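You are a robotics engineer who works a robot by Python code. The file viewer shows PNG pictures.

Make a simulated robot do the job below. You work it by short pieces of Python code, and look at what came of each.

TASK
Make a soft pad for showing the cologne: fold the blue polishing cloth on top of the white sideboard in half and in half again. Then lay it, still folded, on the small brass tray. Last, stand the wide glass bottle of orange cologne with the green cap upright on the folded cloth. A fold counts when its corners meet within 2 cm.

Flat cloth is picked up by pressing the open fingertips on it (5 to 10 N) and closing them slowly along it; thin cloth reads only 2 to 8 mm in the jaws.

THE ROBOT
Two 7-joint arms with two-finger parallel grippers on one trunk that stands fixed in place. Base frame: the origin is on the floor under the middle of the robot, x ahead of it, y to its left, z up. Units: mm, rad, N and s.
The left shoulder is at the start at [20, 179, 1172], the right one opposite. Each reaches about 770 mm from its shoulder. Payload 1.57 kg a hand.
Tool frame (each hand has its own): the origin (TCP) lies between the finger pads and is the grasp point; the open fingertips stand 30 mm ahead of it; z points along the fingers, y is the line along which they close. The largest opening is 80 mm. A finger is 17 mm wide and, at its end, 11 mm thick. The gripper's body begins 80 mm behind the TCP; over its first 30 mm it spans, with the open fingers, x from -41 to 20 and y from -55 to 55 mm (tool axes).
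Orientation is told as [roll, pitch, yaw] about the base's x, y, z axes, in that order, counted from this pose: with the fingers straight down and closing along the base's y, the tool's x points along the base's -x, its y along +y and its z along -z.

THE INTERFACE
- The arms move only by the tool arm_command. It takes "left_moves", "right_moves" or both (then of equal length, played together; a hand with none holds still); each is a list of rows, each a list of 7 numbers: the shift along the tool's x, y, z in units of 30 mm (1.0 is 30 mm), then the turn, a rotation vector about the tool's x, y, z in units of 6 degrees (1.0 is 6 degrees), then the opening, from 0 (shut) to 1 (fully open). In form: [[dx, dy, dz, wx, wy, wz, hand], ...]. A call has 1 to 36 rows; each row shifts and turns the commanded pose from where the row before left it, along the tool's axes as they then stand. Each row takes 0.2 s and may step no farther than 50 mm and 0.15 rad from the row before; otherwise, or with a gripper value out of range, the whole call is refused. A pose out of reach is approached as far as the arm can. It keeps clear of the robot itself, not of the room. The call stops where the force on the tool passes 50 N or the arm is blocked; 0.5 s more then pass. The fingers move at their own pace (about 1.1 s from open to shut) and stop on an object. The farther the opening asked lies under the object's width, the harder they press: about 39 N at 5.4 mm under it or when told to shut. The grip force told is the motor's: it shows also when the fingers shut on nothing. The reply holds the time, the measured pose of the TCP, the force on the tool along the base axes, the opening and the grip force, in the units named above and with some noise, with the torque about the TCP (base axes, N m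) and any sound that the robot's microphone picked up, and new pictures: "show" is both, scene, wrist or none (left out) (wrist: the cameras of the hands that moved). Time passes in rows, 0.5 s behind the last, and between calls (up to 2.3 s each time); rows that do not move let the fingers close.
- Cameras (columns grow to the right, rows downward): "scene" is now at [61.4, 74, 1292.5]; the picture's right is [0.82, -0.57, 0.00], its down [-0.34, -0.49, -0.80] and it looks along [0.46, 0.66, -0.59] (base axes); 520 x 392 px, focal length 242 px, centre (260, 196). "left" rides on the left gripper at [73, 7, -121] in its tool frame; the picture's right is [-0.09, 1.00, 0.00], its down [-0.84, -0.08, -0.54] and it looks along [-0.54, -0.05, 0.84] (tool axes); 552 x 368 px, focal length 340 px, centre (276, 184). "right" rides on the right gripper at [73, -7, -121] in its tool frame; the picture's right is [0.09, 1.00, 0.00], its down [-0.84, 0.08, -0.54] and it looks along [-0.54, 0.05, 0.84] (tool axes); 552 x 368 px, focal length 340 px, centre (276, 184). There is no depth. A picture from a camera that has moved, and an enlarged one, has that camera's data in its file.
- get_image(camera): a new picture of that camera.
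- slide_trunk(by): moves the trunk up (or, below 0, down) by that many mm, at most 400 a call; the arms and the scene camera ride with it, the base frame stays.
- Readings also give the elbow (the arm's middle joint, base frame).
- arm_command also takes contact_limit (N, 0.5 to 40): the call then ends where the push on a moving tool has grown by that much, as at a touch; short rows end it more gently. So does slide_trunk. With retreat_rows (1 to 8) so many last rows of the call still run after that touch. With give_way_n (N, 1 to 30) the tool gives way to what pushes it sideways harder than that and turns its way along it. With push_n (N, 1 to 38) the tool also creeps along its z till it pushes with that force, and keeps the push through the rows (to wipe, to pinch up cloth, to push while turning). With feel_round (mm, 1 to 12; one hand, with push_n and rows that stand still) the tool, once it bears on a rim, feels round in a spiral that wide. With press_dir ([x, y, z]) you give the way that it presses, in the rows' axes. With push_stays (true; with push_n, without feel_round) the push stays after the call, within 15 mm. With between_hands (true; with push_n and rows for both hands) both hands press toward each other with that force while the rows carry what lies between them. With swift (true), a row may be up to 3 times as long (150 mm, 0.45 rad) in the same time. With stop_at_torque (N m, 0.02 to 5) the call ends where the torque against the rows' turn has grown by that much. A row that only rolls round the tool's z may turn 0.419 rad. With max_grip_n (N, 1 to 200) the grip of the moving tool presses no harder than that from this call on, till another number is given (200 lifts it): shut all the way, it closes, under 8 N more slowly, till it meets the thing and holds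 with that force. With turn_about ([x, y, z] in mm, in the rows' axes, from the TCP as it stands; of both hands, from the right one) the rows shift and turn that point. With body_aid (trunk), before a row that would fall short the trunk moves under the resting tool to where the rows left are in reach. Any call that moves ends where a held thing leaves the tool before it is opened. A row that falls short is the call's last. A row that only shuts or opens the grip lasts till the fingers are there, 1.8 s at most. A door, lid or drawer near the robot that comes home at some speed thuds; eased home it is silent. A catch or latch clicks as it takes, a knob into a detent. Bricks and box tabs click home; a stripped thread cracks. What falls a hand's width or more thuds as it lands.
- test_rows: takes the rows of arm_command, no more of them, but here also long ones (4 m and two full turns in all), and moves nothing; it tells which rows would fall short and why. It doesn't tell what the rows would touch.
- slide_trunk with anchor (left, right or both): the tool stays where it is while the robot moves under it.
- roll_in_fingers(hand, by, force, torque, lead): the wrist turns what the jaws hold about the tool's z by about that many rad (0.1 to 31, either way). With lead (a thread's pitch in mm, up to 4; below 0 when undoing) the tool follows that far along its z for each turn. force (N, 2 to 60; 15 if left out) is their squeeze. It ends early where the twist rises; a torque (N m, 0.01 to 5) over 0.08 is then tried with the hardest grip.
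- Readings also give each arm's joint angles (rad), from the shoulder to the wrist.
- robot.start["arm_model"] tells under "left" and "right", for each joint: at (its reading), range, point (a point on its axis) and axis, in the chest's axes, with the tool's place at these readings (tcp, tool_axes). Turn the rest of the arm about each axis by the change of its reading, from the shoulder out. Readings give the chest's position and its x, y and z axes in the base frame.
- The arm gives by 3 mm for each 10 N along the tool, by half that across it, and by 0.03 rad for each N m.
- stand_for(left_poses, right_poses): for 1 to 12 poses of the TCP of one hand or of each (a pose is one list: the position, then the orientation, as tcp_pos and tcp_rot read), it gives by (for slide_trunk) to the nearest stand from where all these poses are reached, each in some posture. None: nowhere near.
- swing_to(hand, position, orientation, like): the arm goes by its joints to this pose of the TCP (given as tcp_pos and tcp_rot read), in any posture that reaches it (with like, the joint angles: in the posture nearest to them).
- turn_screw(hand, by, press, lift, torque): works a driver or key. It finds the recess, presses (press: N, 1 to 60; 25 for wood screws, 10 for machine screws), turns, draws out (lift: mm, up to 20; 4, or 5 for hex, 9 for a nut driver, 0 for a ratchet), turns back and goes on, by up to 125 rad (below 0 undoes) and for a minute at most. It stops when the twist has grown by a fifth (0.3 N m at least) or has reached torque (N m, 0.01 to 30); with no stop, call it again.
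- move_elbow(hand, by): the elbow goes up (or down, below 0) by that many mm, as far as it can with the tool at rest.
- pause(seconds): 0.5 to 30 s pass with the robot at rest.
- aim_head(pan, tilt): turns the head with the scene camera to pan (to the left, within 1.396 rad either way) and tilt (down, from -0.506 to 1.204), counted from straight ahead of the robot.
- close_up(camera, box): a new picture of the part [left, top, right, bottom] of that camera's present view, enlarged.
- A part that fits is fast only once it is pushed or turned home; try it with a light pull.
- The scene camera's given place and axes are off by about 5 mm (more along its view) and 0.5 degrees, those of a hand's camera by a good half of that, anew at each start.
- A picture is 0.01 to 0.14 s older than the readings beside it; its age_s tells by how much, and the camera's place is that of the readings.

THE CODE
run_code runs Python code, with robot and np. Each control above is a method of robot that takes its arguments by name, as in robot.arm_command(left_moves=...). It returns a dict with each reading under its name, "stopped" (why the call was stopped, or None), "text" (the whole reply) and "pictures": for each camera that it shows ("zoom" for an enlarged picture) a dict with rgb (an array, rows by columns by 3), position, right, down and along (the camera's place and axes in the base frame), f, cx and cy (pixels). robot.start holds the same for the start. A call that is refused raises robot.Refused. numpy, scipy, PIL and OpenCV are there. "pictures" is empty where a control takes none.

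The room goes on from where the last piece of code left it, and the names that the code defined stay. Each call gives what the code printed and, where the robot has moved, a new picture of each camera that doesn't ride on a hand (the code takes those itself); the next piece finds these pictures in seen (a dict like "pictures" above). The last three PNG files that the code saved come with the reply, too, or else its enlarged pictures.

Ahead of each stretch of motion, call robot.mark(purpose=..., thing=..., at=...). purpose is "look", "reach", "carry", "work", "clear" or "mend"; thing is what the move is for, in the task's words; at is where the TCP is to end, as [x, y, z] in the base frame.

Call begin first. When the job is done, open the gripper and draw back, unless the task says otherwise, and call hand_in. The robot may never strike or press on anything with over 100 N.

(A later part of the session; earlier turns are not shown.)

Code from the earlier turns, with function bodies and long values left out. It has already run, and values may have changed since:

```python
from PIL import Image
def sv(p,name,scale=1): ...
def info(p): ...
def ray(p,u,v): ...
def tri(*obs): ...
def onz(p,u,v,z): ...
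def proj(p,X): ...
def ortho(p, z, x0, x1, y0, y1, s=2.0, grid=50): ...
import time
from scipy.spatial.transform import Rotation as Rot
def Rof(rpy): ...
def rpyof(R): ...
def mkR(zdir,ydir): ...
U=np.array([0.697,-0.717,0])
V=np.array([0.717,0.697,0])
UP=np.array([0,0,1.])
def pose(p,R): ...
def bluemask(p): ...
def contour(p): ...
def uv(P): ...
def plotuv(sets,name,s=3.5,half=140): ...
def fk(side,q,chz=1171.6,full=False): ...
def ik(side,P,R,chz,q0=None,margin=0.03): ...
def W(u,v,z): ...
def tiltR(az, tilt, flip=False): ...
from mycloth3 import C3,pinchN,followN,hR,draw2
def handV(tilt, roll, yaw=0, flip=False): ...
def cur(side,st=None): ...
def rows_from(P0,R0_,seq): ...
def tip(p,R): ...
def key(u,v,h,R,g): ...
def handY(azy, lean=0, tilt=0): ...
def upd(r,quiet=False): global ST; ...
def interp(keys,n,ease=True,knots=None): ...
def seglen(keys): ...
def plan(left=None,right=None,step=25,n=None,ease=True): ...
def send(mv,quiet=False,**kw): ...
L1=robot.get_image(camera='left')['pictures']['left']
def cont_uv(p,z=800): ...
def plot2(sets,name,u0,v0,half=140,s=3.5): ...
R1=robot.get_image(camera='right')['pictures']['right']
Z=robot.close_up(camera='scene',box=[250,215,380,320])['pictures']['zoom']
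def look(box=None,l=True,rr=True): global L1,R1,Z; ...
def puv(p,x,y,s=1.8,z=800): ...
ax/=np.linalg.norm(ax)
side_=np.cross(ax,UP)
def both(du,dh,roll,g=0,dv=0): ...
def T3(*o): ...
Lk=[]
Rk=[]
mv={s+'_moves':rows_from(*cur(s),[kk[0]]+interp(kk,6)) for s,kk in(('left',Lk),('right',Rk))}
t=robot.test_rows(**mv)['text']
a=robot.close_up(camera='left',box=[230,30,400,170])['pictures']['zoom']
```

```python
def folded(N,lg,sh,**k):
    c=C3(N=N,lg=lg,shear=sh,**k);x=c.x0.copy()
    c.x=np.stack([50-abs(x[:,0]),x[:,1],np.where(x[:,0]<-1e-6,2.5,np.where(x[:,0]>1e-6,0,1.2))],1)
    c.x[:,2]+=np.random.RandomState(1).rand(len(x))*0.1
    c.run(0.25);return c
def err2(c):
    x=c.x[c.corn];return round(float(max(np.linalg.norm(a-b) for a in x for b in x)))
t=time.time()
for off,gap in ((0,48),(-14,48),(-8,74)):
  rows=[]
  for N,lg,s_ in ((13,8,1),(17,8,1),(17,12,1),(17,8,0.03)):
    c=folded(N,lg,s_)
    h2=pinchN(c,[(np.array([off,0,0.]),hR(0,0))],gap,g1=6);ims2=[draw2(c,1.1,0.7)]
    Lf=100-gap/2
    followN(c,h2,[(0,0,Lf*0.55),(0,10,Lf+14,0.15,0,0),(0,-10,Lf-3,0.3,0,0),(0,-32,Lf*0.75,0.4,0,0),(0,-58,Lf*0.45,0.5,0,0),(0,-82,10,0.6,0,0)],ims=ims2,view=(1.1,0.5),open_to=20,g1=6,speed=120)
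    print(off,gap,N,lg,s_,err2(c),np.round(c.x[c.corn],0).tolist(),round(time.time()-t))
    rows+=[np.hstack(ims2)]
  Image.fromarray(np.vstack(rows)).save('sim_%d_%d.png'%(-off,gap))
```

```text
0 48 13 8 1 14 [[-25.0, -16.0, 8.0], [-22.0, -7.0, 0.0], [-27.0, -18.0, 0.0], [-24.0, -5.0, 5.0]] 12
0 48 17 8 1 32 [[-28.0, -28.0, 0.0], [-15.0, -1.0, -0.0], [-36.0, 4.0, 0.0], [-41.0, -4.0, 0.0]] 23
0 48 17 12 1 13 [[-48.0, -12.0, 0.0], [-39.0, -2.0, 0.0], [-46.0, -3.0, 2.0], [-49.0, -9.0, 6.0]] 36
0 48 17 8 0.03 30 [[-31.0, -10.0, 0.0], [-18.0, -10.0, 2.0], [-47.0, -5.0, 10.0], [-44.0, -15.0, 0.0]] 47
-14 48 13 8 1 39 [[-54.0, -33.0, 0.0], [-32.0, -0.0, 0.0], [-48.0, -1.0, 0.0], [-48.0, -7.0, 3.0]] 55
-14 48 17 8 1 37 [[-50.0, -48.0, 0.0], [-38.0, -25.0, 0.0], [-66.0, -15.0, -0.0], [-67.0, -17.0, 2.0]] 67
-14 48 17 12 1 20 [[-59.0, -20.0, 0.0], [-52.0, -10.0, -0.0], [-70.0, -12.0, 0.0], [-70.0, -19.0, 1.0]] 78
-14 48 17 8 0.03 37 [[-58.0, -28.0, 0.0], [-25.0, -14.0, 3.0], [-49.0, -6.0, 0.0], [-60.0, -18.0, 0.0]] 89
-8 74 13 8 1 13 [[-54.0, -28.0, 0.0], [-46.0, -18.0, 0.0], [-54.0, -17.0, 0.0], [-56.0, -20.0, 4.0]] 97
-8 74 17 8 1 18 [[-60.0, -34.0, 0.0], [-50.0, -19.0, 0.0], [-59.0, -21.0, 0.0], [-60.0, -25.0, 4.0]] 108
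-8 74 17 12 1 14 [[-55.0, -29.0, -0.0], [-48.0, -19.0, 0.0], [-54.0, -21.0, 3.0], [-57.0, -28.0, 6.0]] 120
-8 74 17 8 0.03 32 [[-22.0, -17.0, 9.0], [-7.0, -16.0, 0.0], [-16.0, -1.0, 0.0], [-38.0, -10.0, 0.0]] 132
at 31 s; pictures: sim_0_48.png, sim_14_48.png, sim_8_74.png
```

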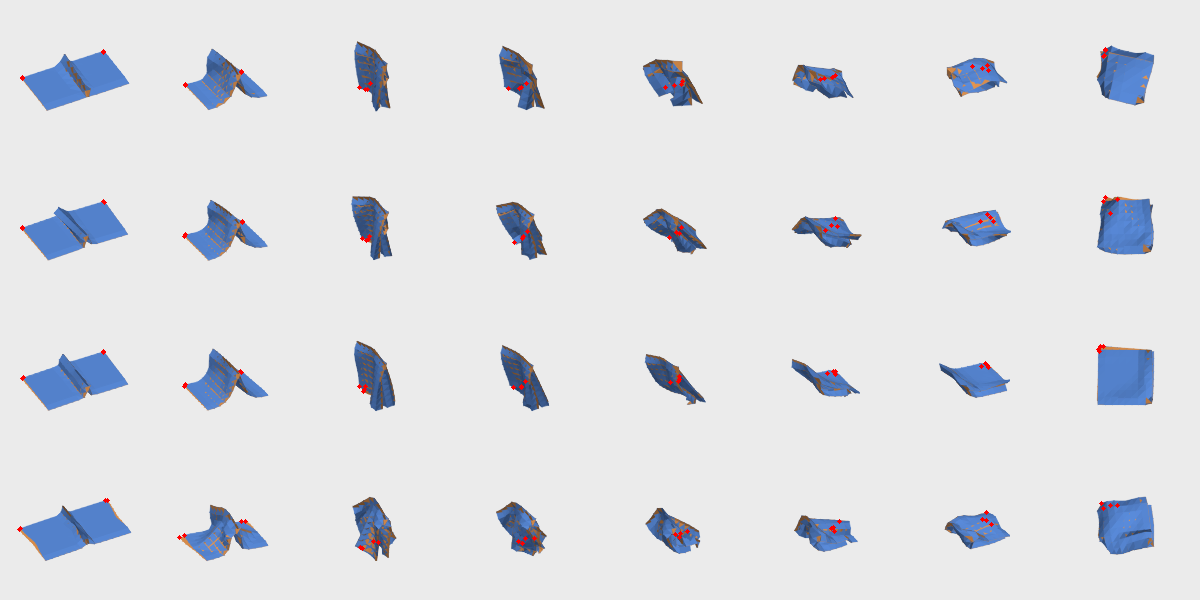

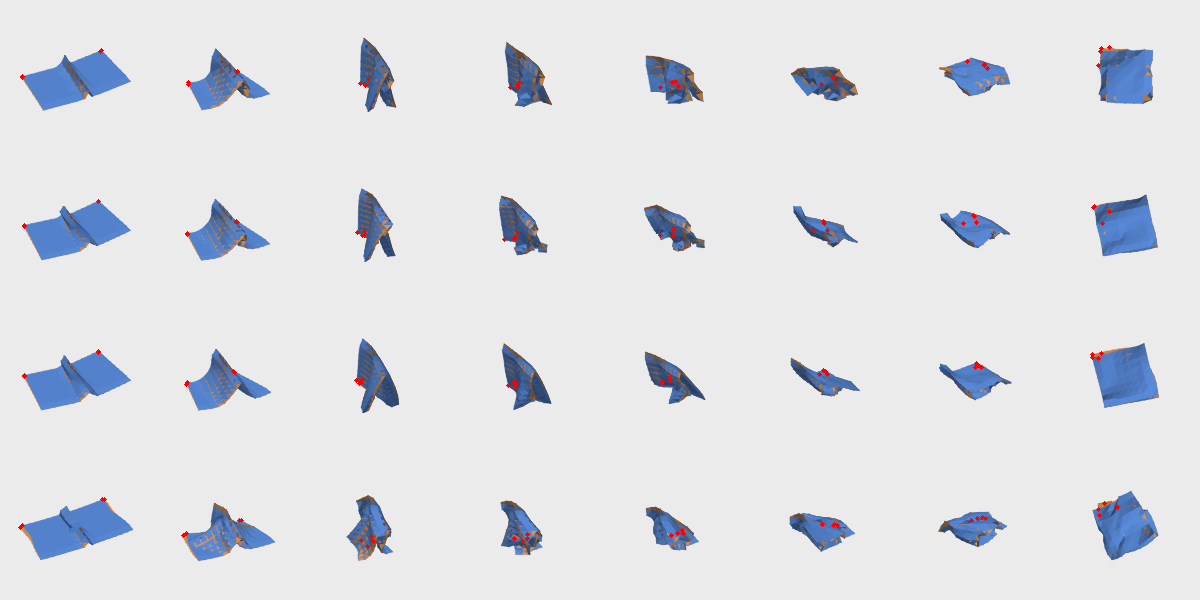

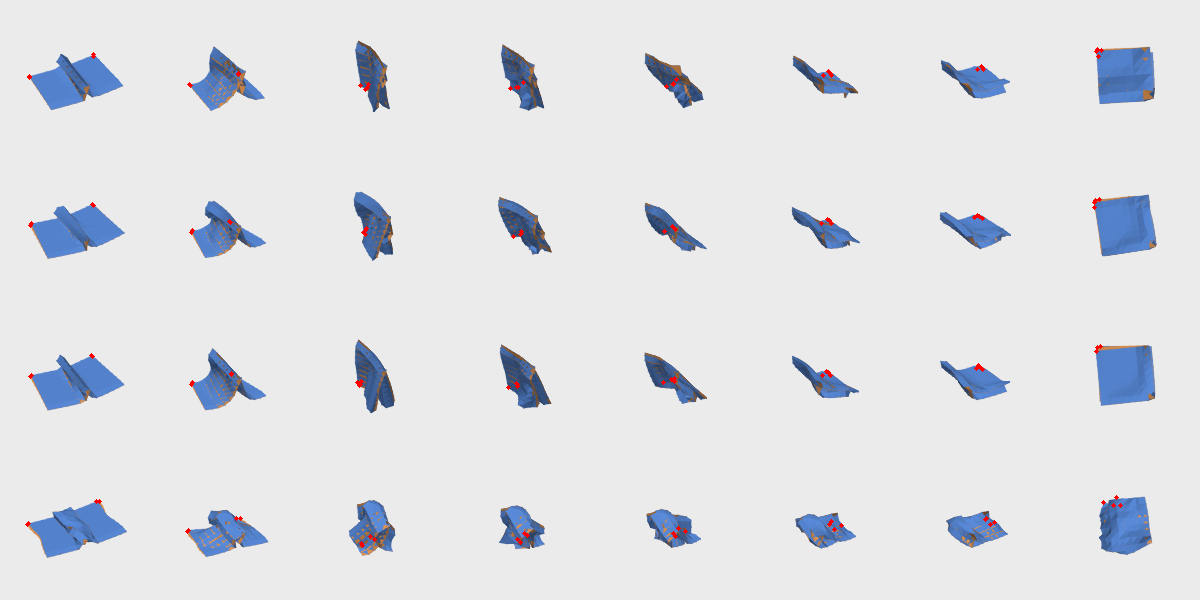

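```python
def slerpR(Ra,Rb,a): return Rot.from_rotvec(a*Rot.from_matrix(Rb@Ra.T).as_rotvec()).as_matrix()@Ra
R2=handY(46.2)
Ra=cur('left')[1];Rb=cur('right')[1];Rp=handY(110,0,8)
Lk=[key(165,-30,62,slerpR(Ra,R2,0.45),50),key(138,-58,50,slerpR(Ra,R2,0.85),72),key(131,-64,36,R2,78)]
Rk=[key(240,-200,120,slerpR(Rb,Rp,0.45),45),key(295,-245,185,slerpR(Rb,Rp,0.85),70),key(315,-258,205,Rp,80)]
mv=plan(left=Lk,right=Rk,step=22)
t=robot.test_rows(**mv)['text'];print(len(mv['left_moves']),t,max(np.linalg.norm(x[3:6]) for x in mv['left_moves']))
if t.startswith('every'):
    robot.mark(purpose='reach',thing='blue polishing cloth',at=[float(x) for x in key(131,-64,6,R2,0)[0]])
    r=send(mv)
    look([265,205,385,320])
```

```text
19 every row is in reach 1.030548169116291
t 35.1 stopped None chest [-0.3, 0.5, 1175.5]
left tcp [404.5 297.8 861.6] rot [0.001, -0.006, -0.763] tip uvh [130.3 -64.4  35.6] F [-0.4, 0.1, 0.2] gap 78.5 grip 0.1 q [1.112, 1.086, -1.312, 1.695, 1.342, -1.442, -0.168]
right tcp [ 391.    29.9 1031.7] rot [-0.002, -0.138, 0.352] tip uvh [ 314.5 -257.1  206. ] F [0.6, -0.5, -0.6] gap 79.9 grip 0.0 q [1.705, 0.312, -1.513, 1.751, -1.55, 1.585, -2.051]
at 35 s; pictures: scene, l.png, r.png, z.png
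```

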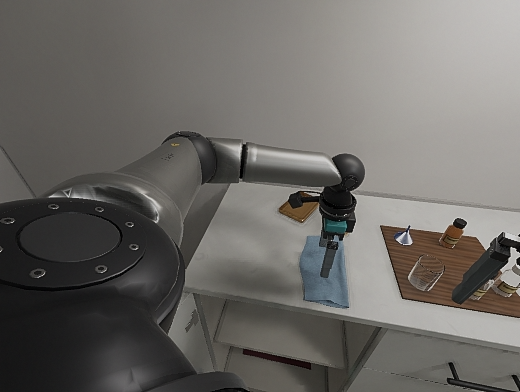

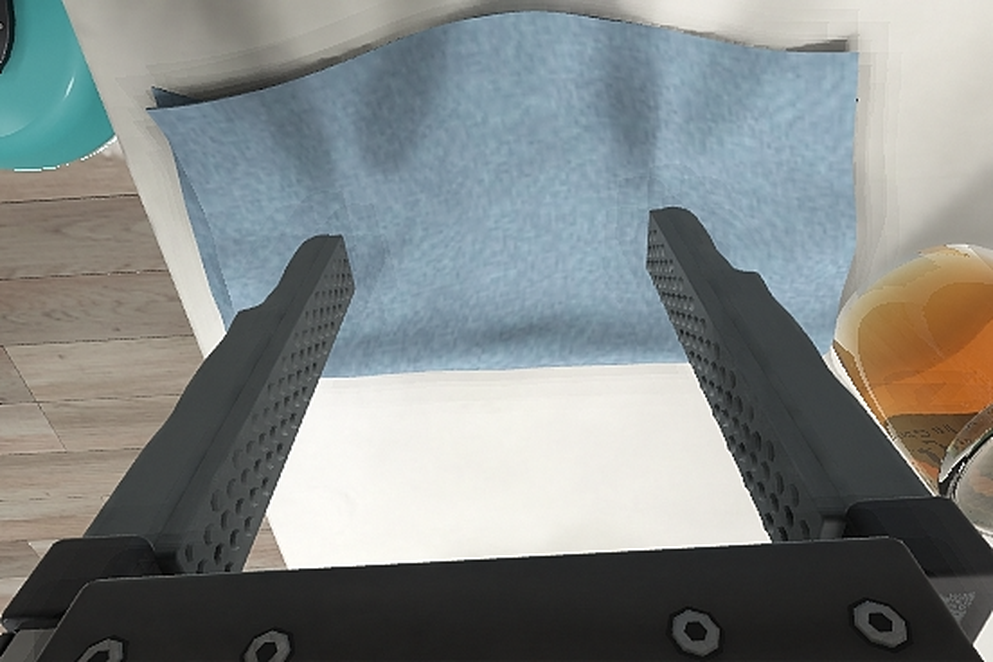

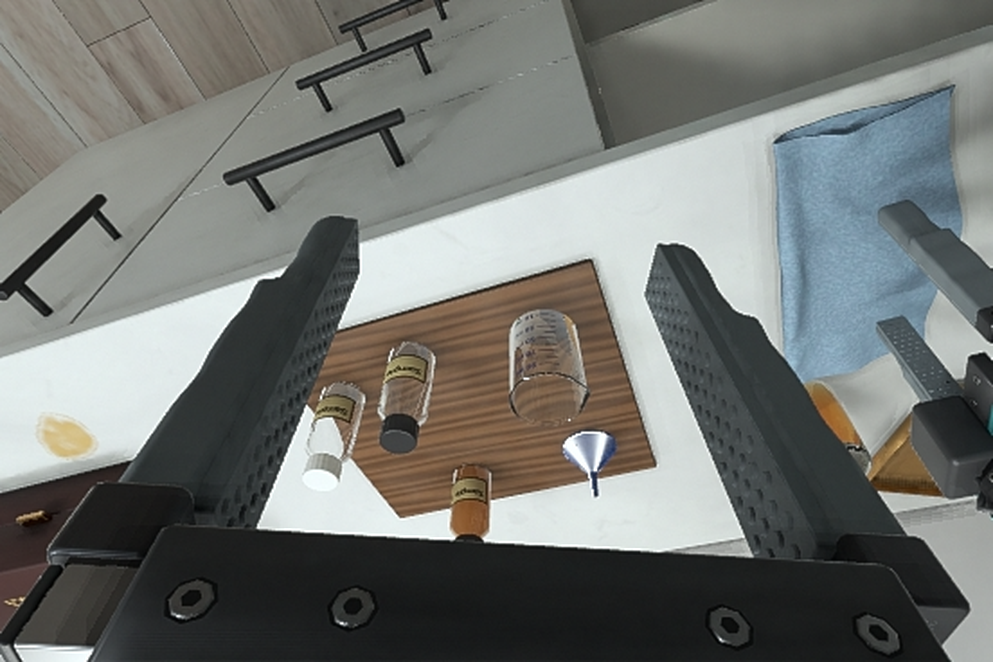

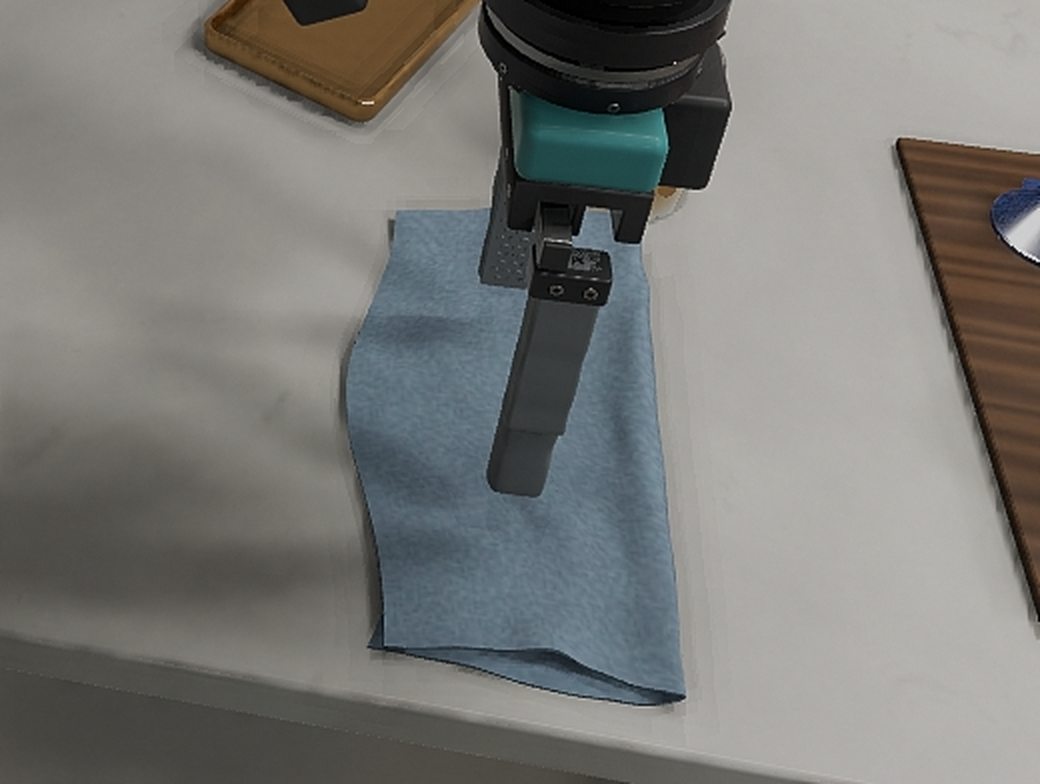

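```python
a=robot.close_up(camera='left',box=[410,5,510,85])['pictures']['zoom'];sv(a,'z.png',2)
print('FL',puv(L1,858,52,z=804),'FR?',puv(L1,859,100,z=800.5),'NL',puv(L1,146,109,z=804),'NR',puv(L1,153,87,z=800.5))
print('FL',T3((L1,858/1.8,52/1.8),(Z,397/2,211/2)),'NL',T3((L1,146/1.8,109/1.8),(Z,384/2,645/2)),'NR',T3((L1,153/1.8,87/1.8),(Z,367/2,648/2)))
plot2([(cont_uv(Z,803),(255,0,0)),(cont_uv(L1,803),(0,0,255)),(cont_uv(R1,803),(0,160,0))],'c.png',130,-65,half=130)
```

```text
FL [87.6 33.5] FR? [101.  39.] NL [  91.6 -162.6] NR [  86.5 -160.4]
FL (array([89.6, 39.8, -3.9]), [0.1, 0.1]) NL (array([  91.9, -163.5,    6.3]), [0.1, 0.1]) NR (array([  87.2, -162.3,    1. ]), [0.0, 0.0])
at 35 s; pictures: z.png, c.png
```

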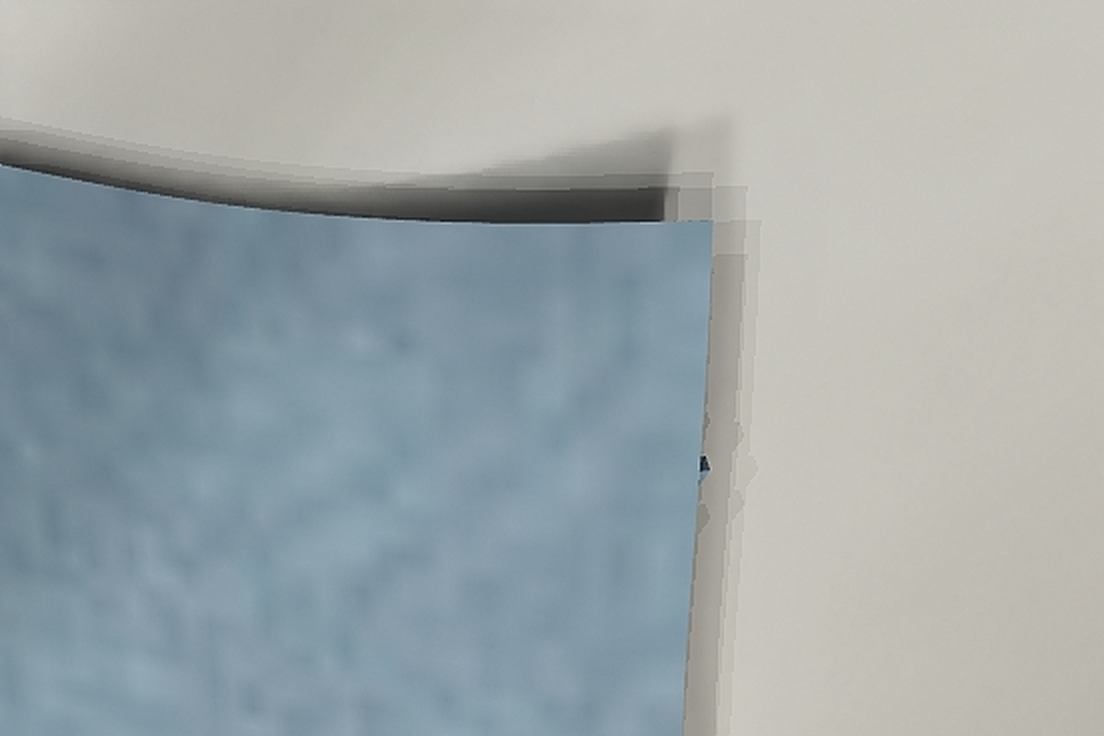

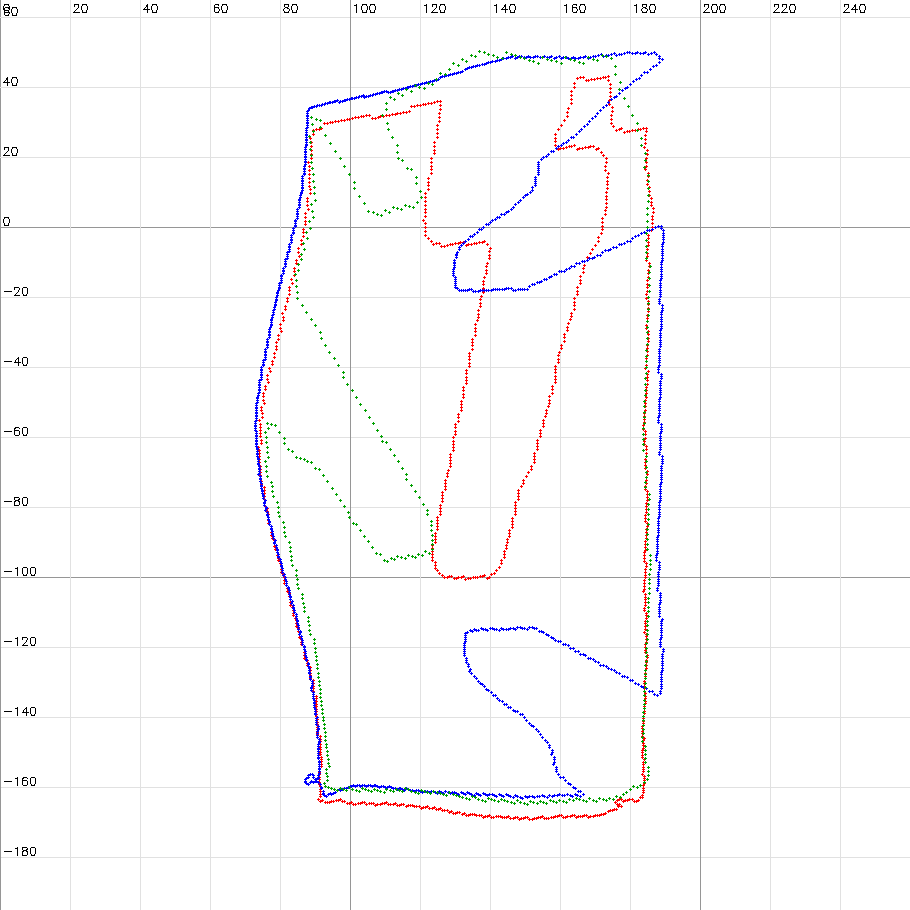

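```python
r=send(plan(left=[key(130,-62.5,12,R2,78)],n=3))
robot.mark(purpose='work',thing='blue polishing cloth',at=[float(x) for x in key(130,-62.5,7,R2,0)[0]])
r=send(dict(left_moves=[[0,0,0,0,0,0,78/80]]*4+[[0,0,0,0,0,0,g/80] for g in range(73,42,-5)]),push_n=8)
look([265,205,385,320])
```

```text
t 36.0 stopped None chest [-0.1, 0.4, 1175.5]
left tcp [405.2 300.  837. ] rot [-0.001, 0.007, -0.763] tip uvh [128.8 -62.4  11. ] F [-0.2, 0.3, -0.8] gap 78.5 grip 0.0 q [1.073, 1.054, -1.328, 1.634, 1.318, -1.4, -0.19]
right tcp [ 391.2   30.  1031.5] rot [-0.004, -0.135, 0.351] tip uvh [ 314.6 -257.   205.8] F [0.1, 1.3, 0.1] gap 79.9 grip 0.0 q [1.705, 0.312, -1.513, 1.751, -1.55, 1.585, -2.051]
t 44.8 stopped None chest [-0.7, 0.1, 1175.6]
left tcp [406.5 299.8 832.2] rot [0.002, 0.005, -0.762] tip uvh [129.9 -61.5   6.2] F [1.5, 0.4, 8.8] gap 43.5 grip 0.0 q [1.061, 1.049, -1.326, 1.623, 1.307, -1.388, -0.194]
right tcp [ 390.7   29.8 1031.8] rot [-0.005, -0.138, 0.351] tip uvh [ 314.5 -257.4  206.1] F [0.0, 0.2, -0.2] gap 79.9 grip 0.1 q [1.705, 0.312, -1.513, 1.751, -1.55, 1.585, -2.051]
at 45 s; pictures: scene, l.png, r.png, z.png
```

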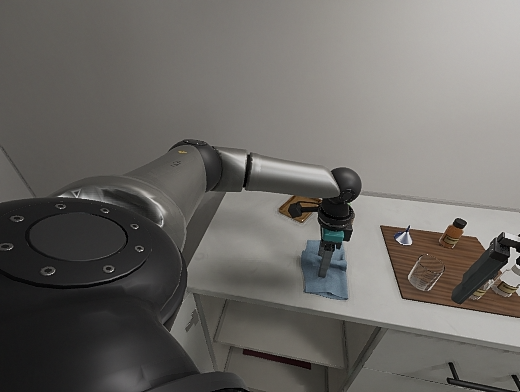

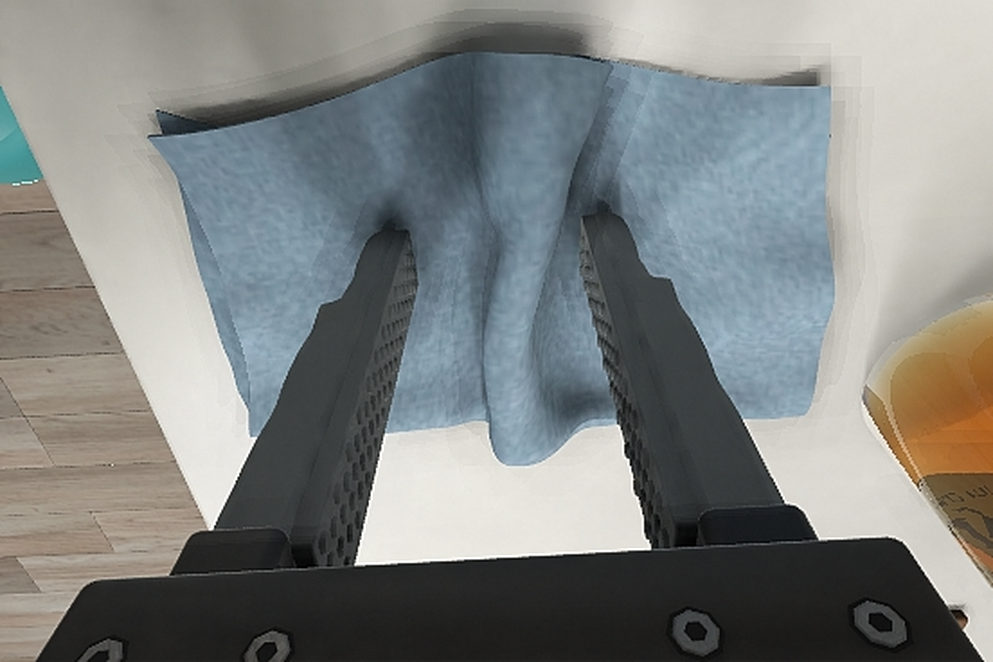

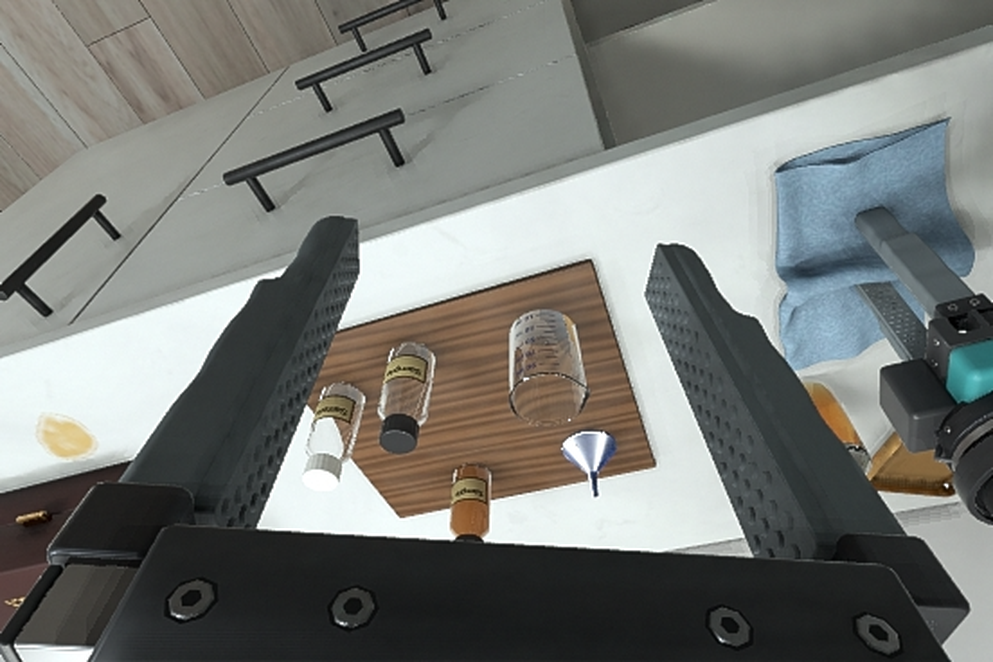

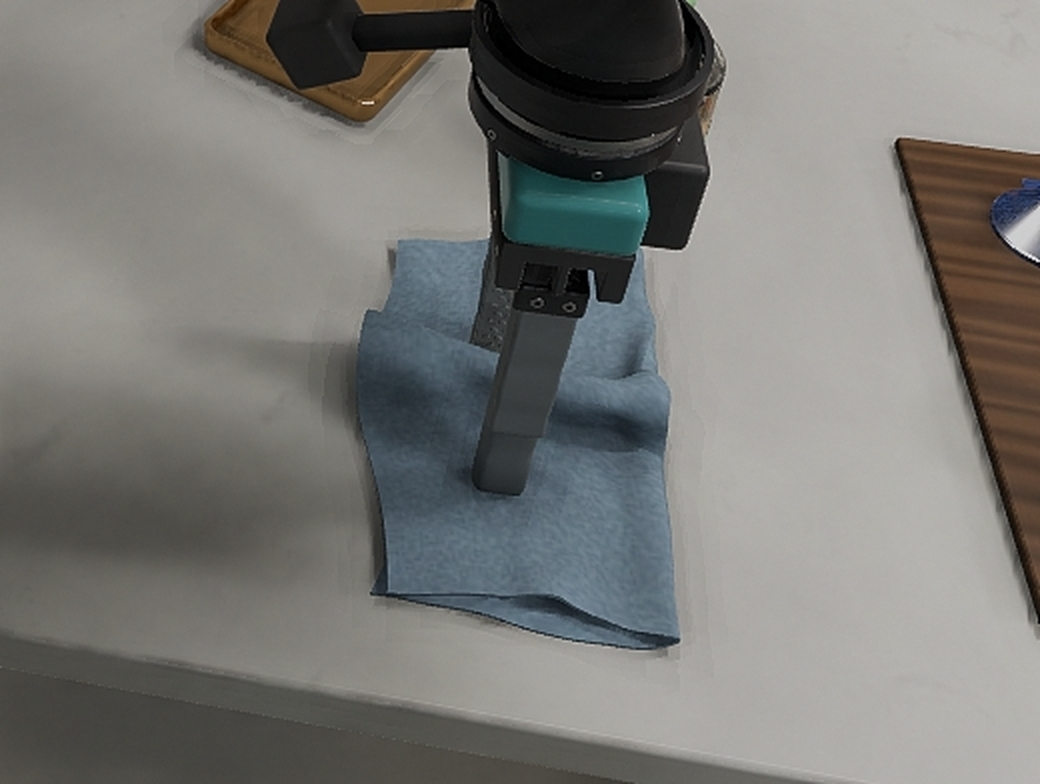

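```python
r=send(dict(left_moves=[[0,0,0,0,0,0,g/80] for g in (38,33,28,23,18,13,8,3,0)]),push_n=8)
look([265,205,385,320])
```

```text
t 48.6 stopped None chest [-0.8, 0.1, 1175.6]
left tcp [406.6 299.3 832.3] rot [0.007, -0.001, -0.761] tip uvh [130.5 -61.7   6.3] F [-0.5, -0.4, 7.7] gap 3.1 grip 38.7 q [1.058, 1.052, -1.323, 1.63, 1.302, -1.381, -0.19]
right tcp [ 390.7   29.7 1031.8] rot [-0.005, -0.138, 0.351] tip uvh [ 314.5 -257.5  206.1] F [0.7, 0.5, 0.6] gap 79.9 grip 0.1 q [1.705, 0.312, -1.513, 1.751, -1.55, 1.585, -2.051]
at 49 s; pictures: scene, l.png, r.png, z.png
```

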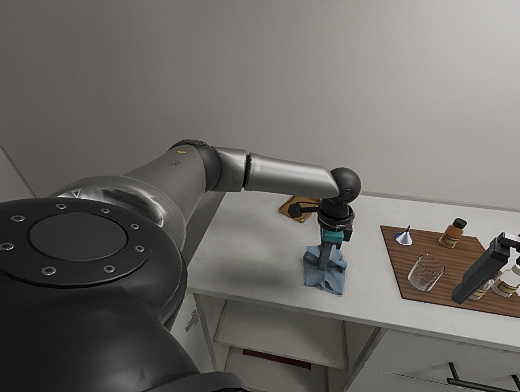

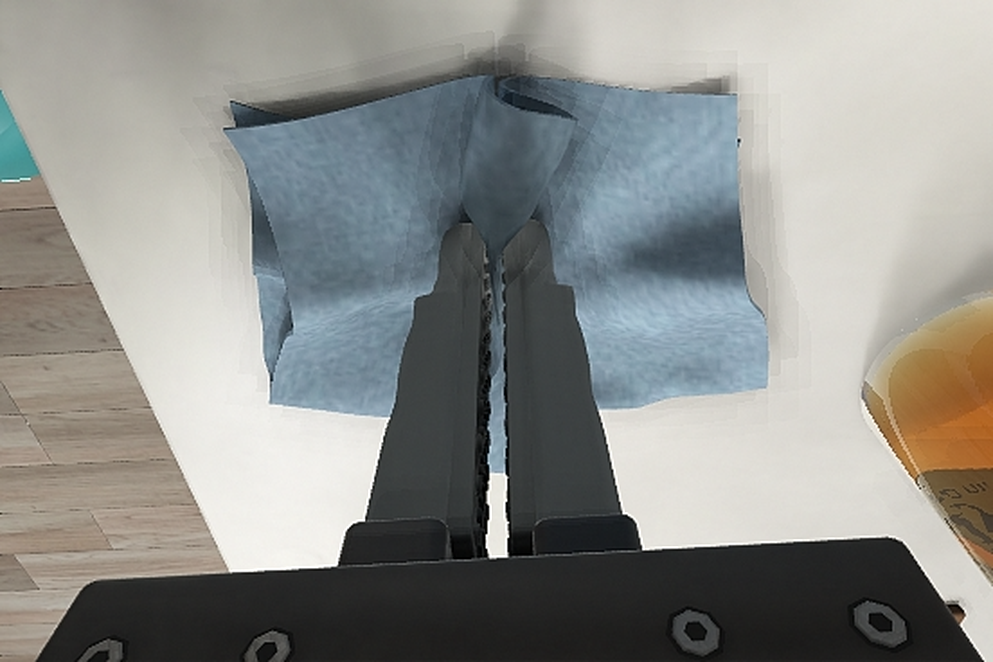

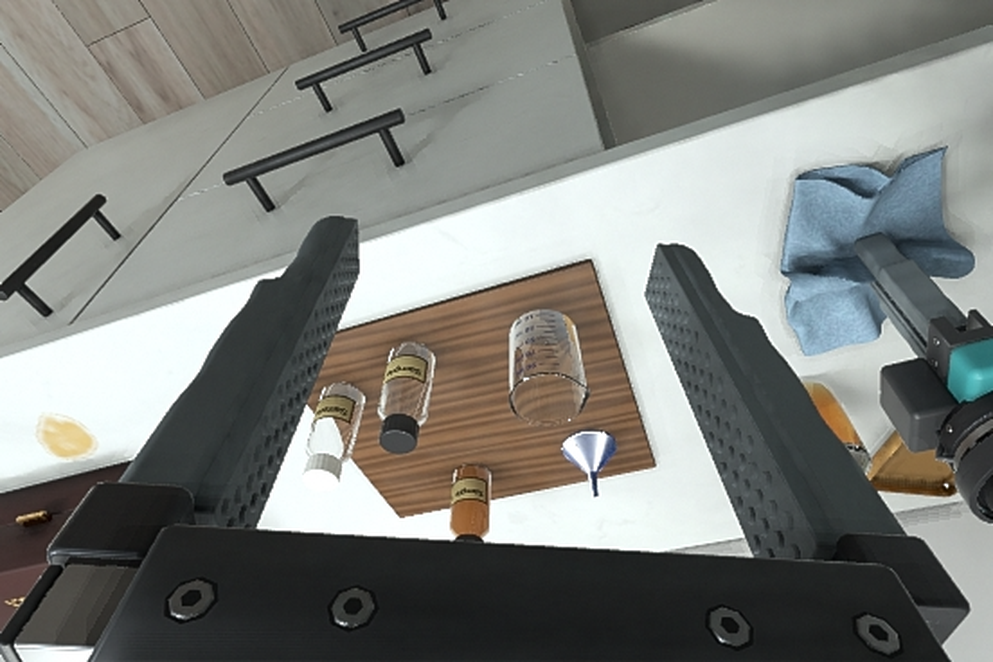

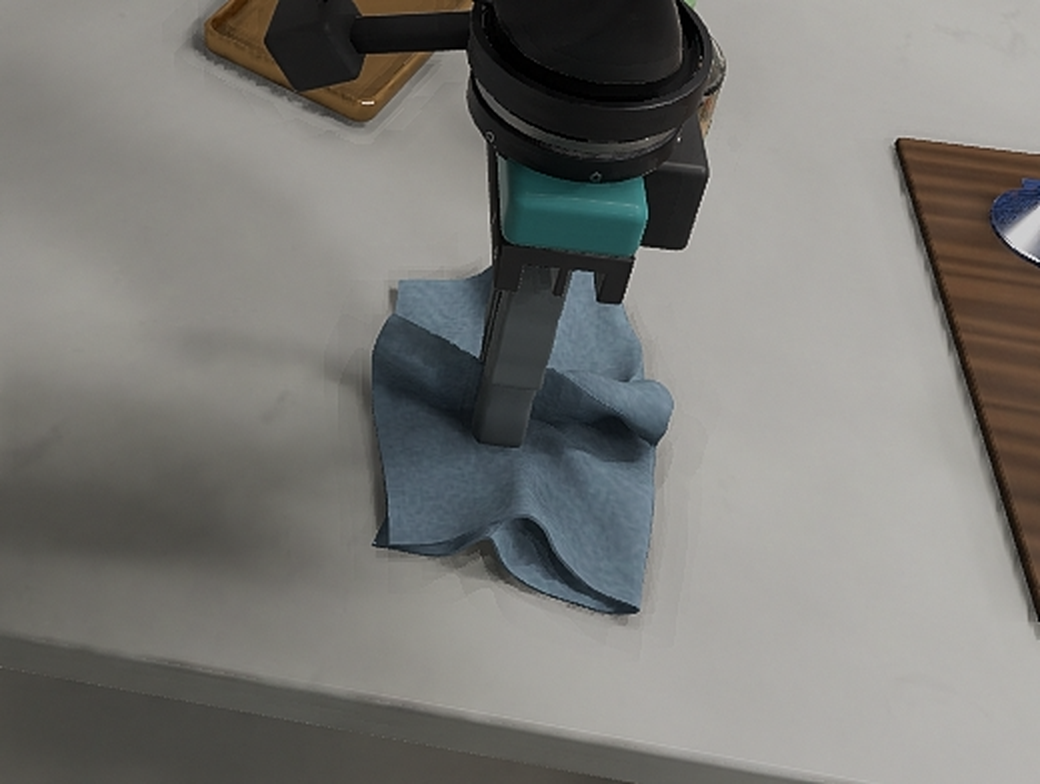

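```python
print('FL',puv(L1,737,95,z=805),'FR',puv(L1,741,143,z=802),'NL',puv(L1,223,128,z=805),'NR',puv(L1,230,100,z=802),'nf',puv(L1,271,403,z=806),'ff',puv(L1,767,387,z=806))
P2,R2m=cur('left');T2=P2+30*R2m[:,2]
def lkey(du,dv,dh,lean,g=0,yaw=0):
    R=handY(46.2+yaw,lean);return (tip(T2+U*du+V*dv+UP*dh,R),R,g)
K=[lkey(0,0,22,0),lkey(-3,8,55,3),lkey(-10,24,82,8)]
K2=[lkey(-14,10,66,16),lkey(-17,-14,50,24),lkey(-20,-40,28,32),lkey(-22,-62,10,38)]
print(robot.test_rows(**plan(left=K+K2,step=15))['text'])
robot.mark(purpose='work',thing='blue polishing cloth',at=[float(x) for x in K[-1][0]])
r=send(plan(left=K,step=10))
look([265,195,385,310])
```

```text
FL [89.5 -3.4] FR [101.7   0.4] NL [  90.1 -124.2] NR [  84.5 -122. ] nf [ 172.9 -133.8] ff [175.8  18.8]
every row is in reach
t 50.9 stopped None chest [-0.3, 0.4, 1175.5]
left tcp [413.3 320.7 908.8] rot [0.127, 0.011, -0.765] tip uvh [119.4 -38.4  83. ] F [-0.1, -0.2, -0.5] gap 3.1 grip 38.9 q [1.178, 1.131, -1.262, 1.768, 1.271, -1.545, -0.15]
right tcp [ 391.1   30.  1031.6] rot [-0.005, -0.138, 0.351] tip uvh [ 314.6 -257.   205.9] F [0.0, 0.3, 0.0] gap 79.9 grip 0.0 q [1.705, 0.312, -1.513, 1.751, -1.55, 1.585, -2.051]
at 51 s; pictures: scene, l.png, r.png, z.png
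```

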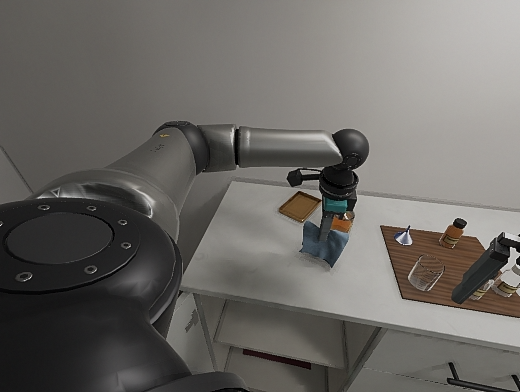

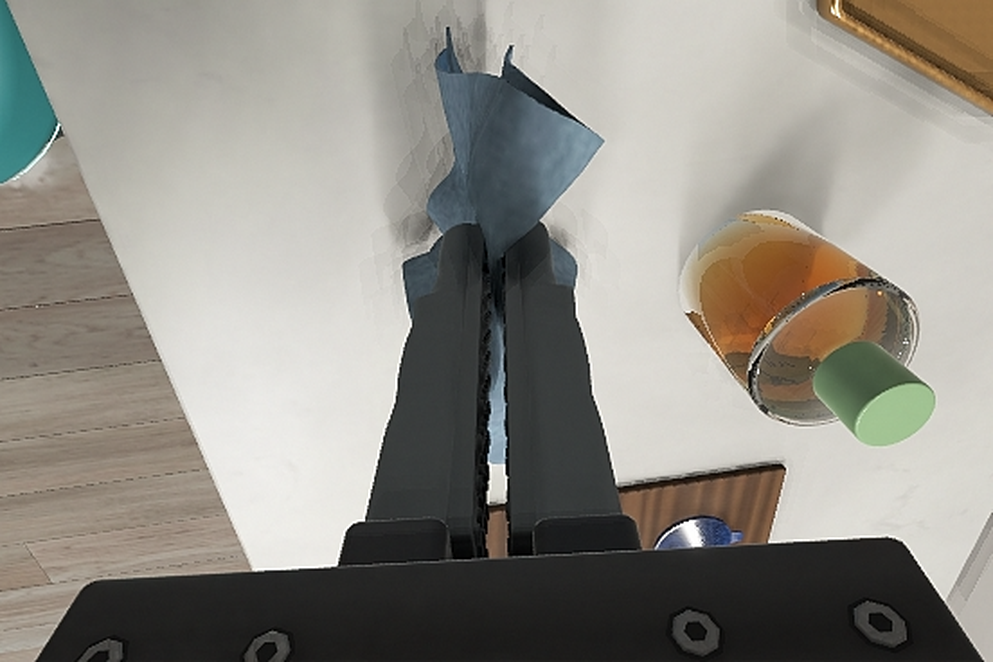

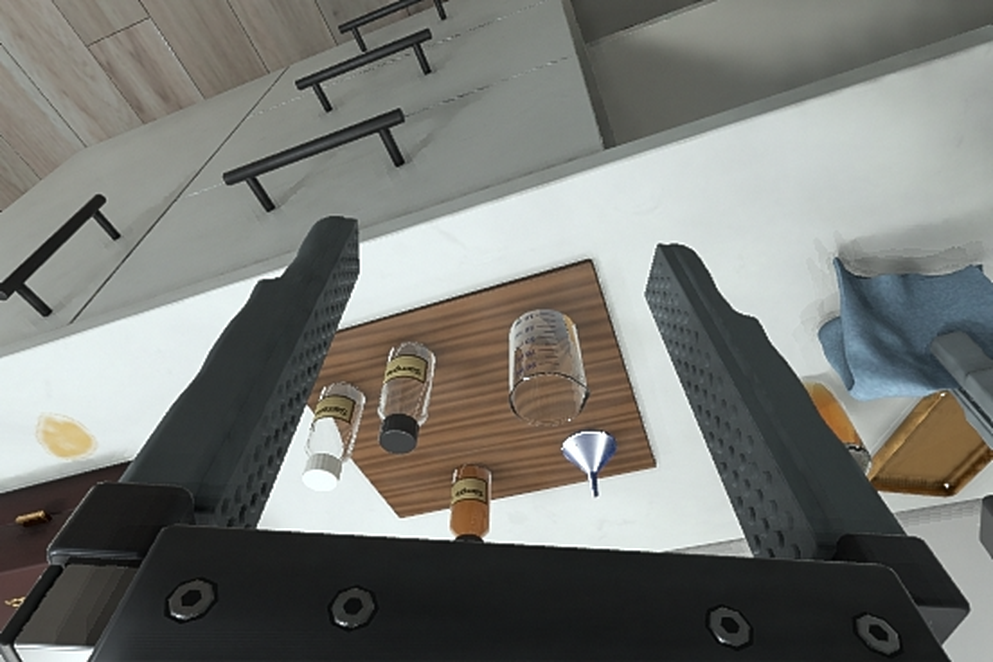

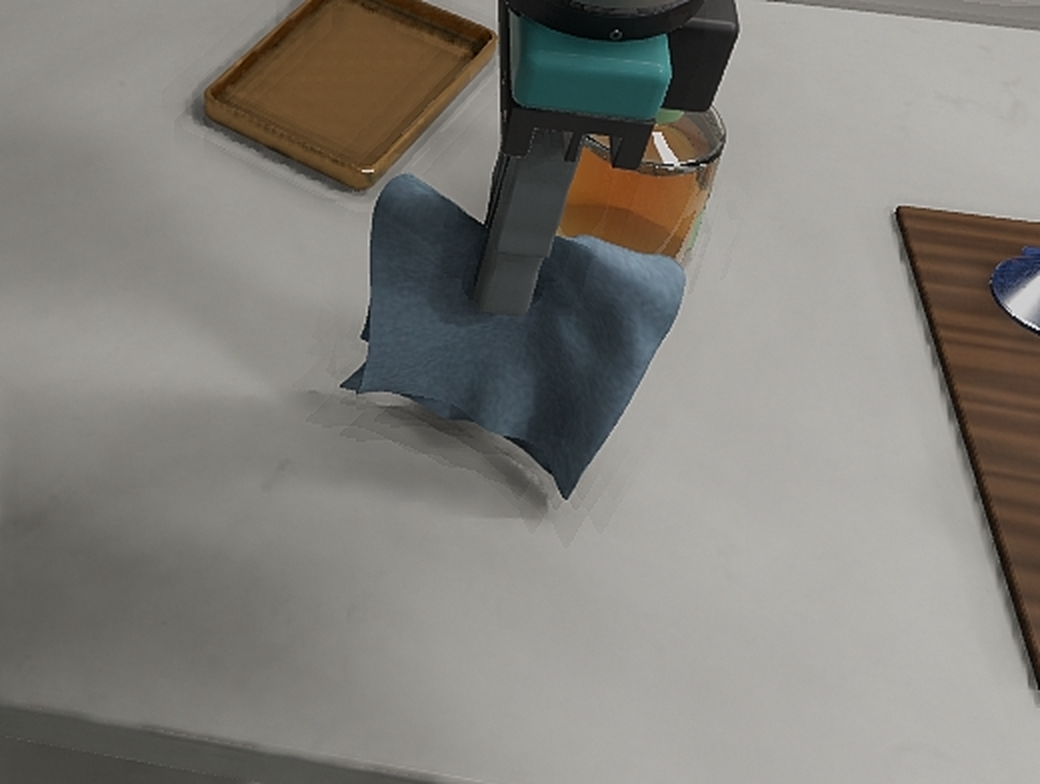

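```python
a=robot.close_up(camera='left',box=[190,0,370,190])['pictures']['zoom'];sv(a,'z.png',2);A=a
b=robot.close_up(camera='right',box=[440,125,552,235])['pictures']['zoom'];sv(b,'z2.png',2)
print('near foldside',T3((Z,567/2,498/2),(R1,835/1.8,258/1.8)),T3((Z,567/2,498/2),(L1,402/1.8,265/1.8)))
print('far foldside',T3((R1,819/1.8,332/1.8),(L1,578/1.8,265/1.8)))
print('NR',T3((Z,340/2,387/2),(L1,448/1.8,27/1.8)),'NL',T3((Z,358/2,392/2),(L1,441/1.8,50/1.8)),'FL',T3((Z,361/2,338/2),(L1,512/1.8,45/1.8)))
```

```text
near foldside (array([152.2, -69.1,  10. ]), [1.4, 1.4]) (array([152.9, -69.3,   8.5]), [0.7, 0.7])
far foldside (array([161.5,   2. ,   6.5]), [2.2, 2.2])
NR (array([ 68.7, -42.5,  18. ]), [0.4, 0.4]) NL (array([ 75.2, -45.5,  20.1]), [0.6, 0.6]) FL (array([ 74.6, -23.1,  25. ]), [0.5, 0.5])
at 51 s; pictures: z.png, z2.png
```

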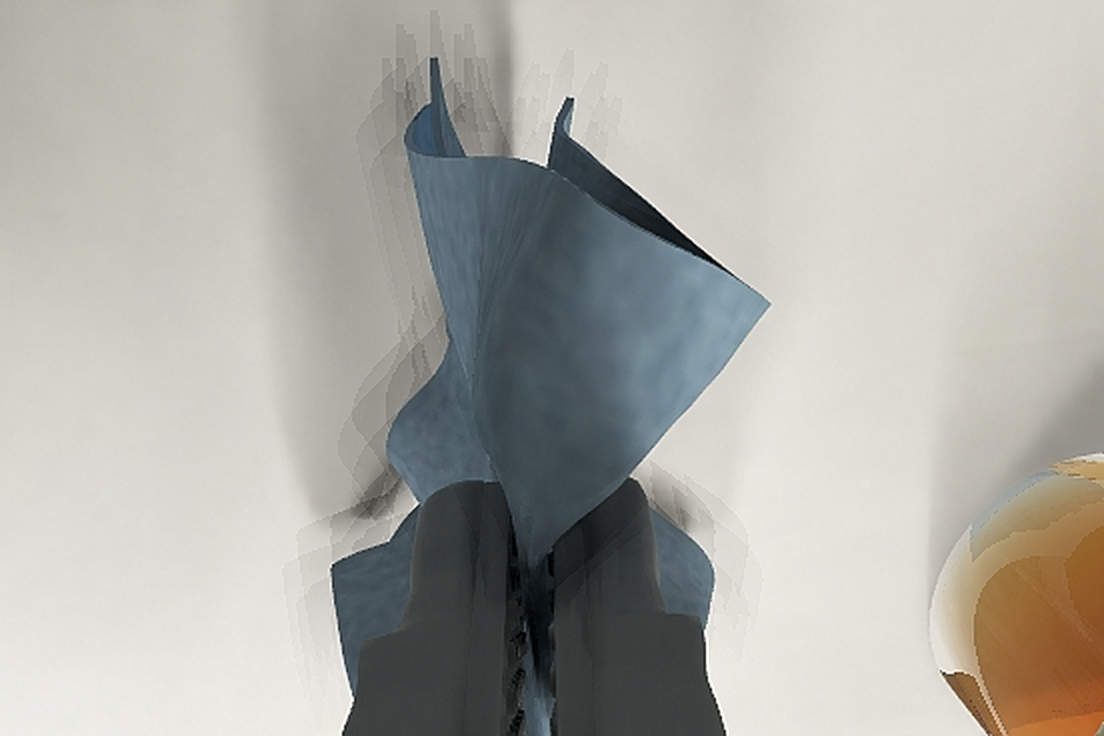

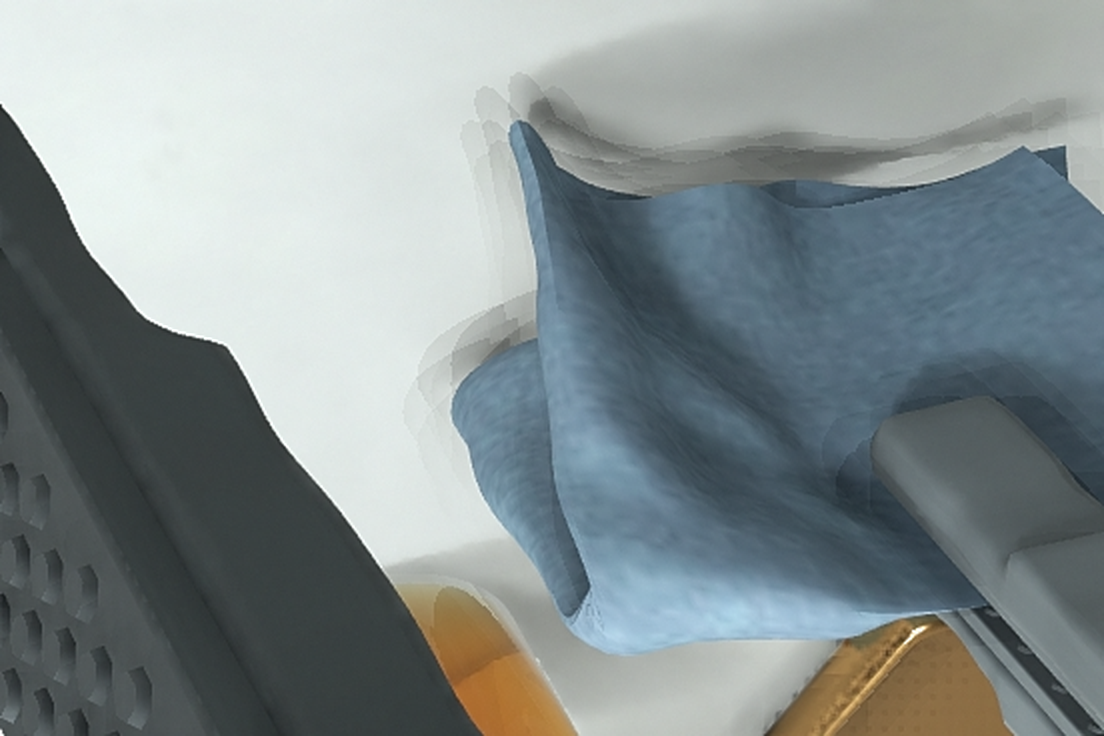

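```python
def hk(u,v,h,az,lean,g=0,tilt=0): return key(u,v,h,handY(az,lean,tilt),g)
K=[hk(119,-42,95,85,-8),hk(115,-48,94,134.2,-36)]
K2=[hk(100,-48,72,134.2,-40),hk(70,-48,54,134.2,-42),hk(40,-48,34,134.2,-44),hk(15,-48,18,134.2,-45)]
t=robot.test_rows(**plan(left=K+K2,step=22))['text'];print(t)
if t.startswith('every'):
    robot.mark(purpose='work',thing='blue polishing cloth',at=[float(x) for x in K2[-1][0]])
    r=send(plan(left=K,step=27))
    look([255,195,375,310])
```

```text
every row is in reach
t 54.9 stopped None chest [-0.4, 0.4, 1175.5]
left tcp [393.5 333.2 914.7] rot [-0.633, -0.005, 0.768] tip uvh [114.8 -47.6  94.5] F [-0.3, -0.1, 0.8] gap 3.1 grip 39.3 q [0.796, 1.548, -1.096, 1.831, 1.902, -0.761, 0.827]
right tcp [ 391.    30.  1031.7] rot [-0.005, -0.138, 0.351] tip uvh [ 314.5 -257.   206. ] F [-0.3, 0.2, -0.9] gap 79.9 grip 0.1 q [1.705, 0.312, -1.513, 1.751, -1.55, 1.585, -2.051]
at 55 s; pictures: scene, l.png, r.png, z.png
```

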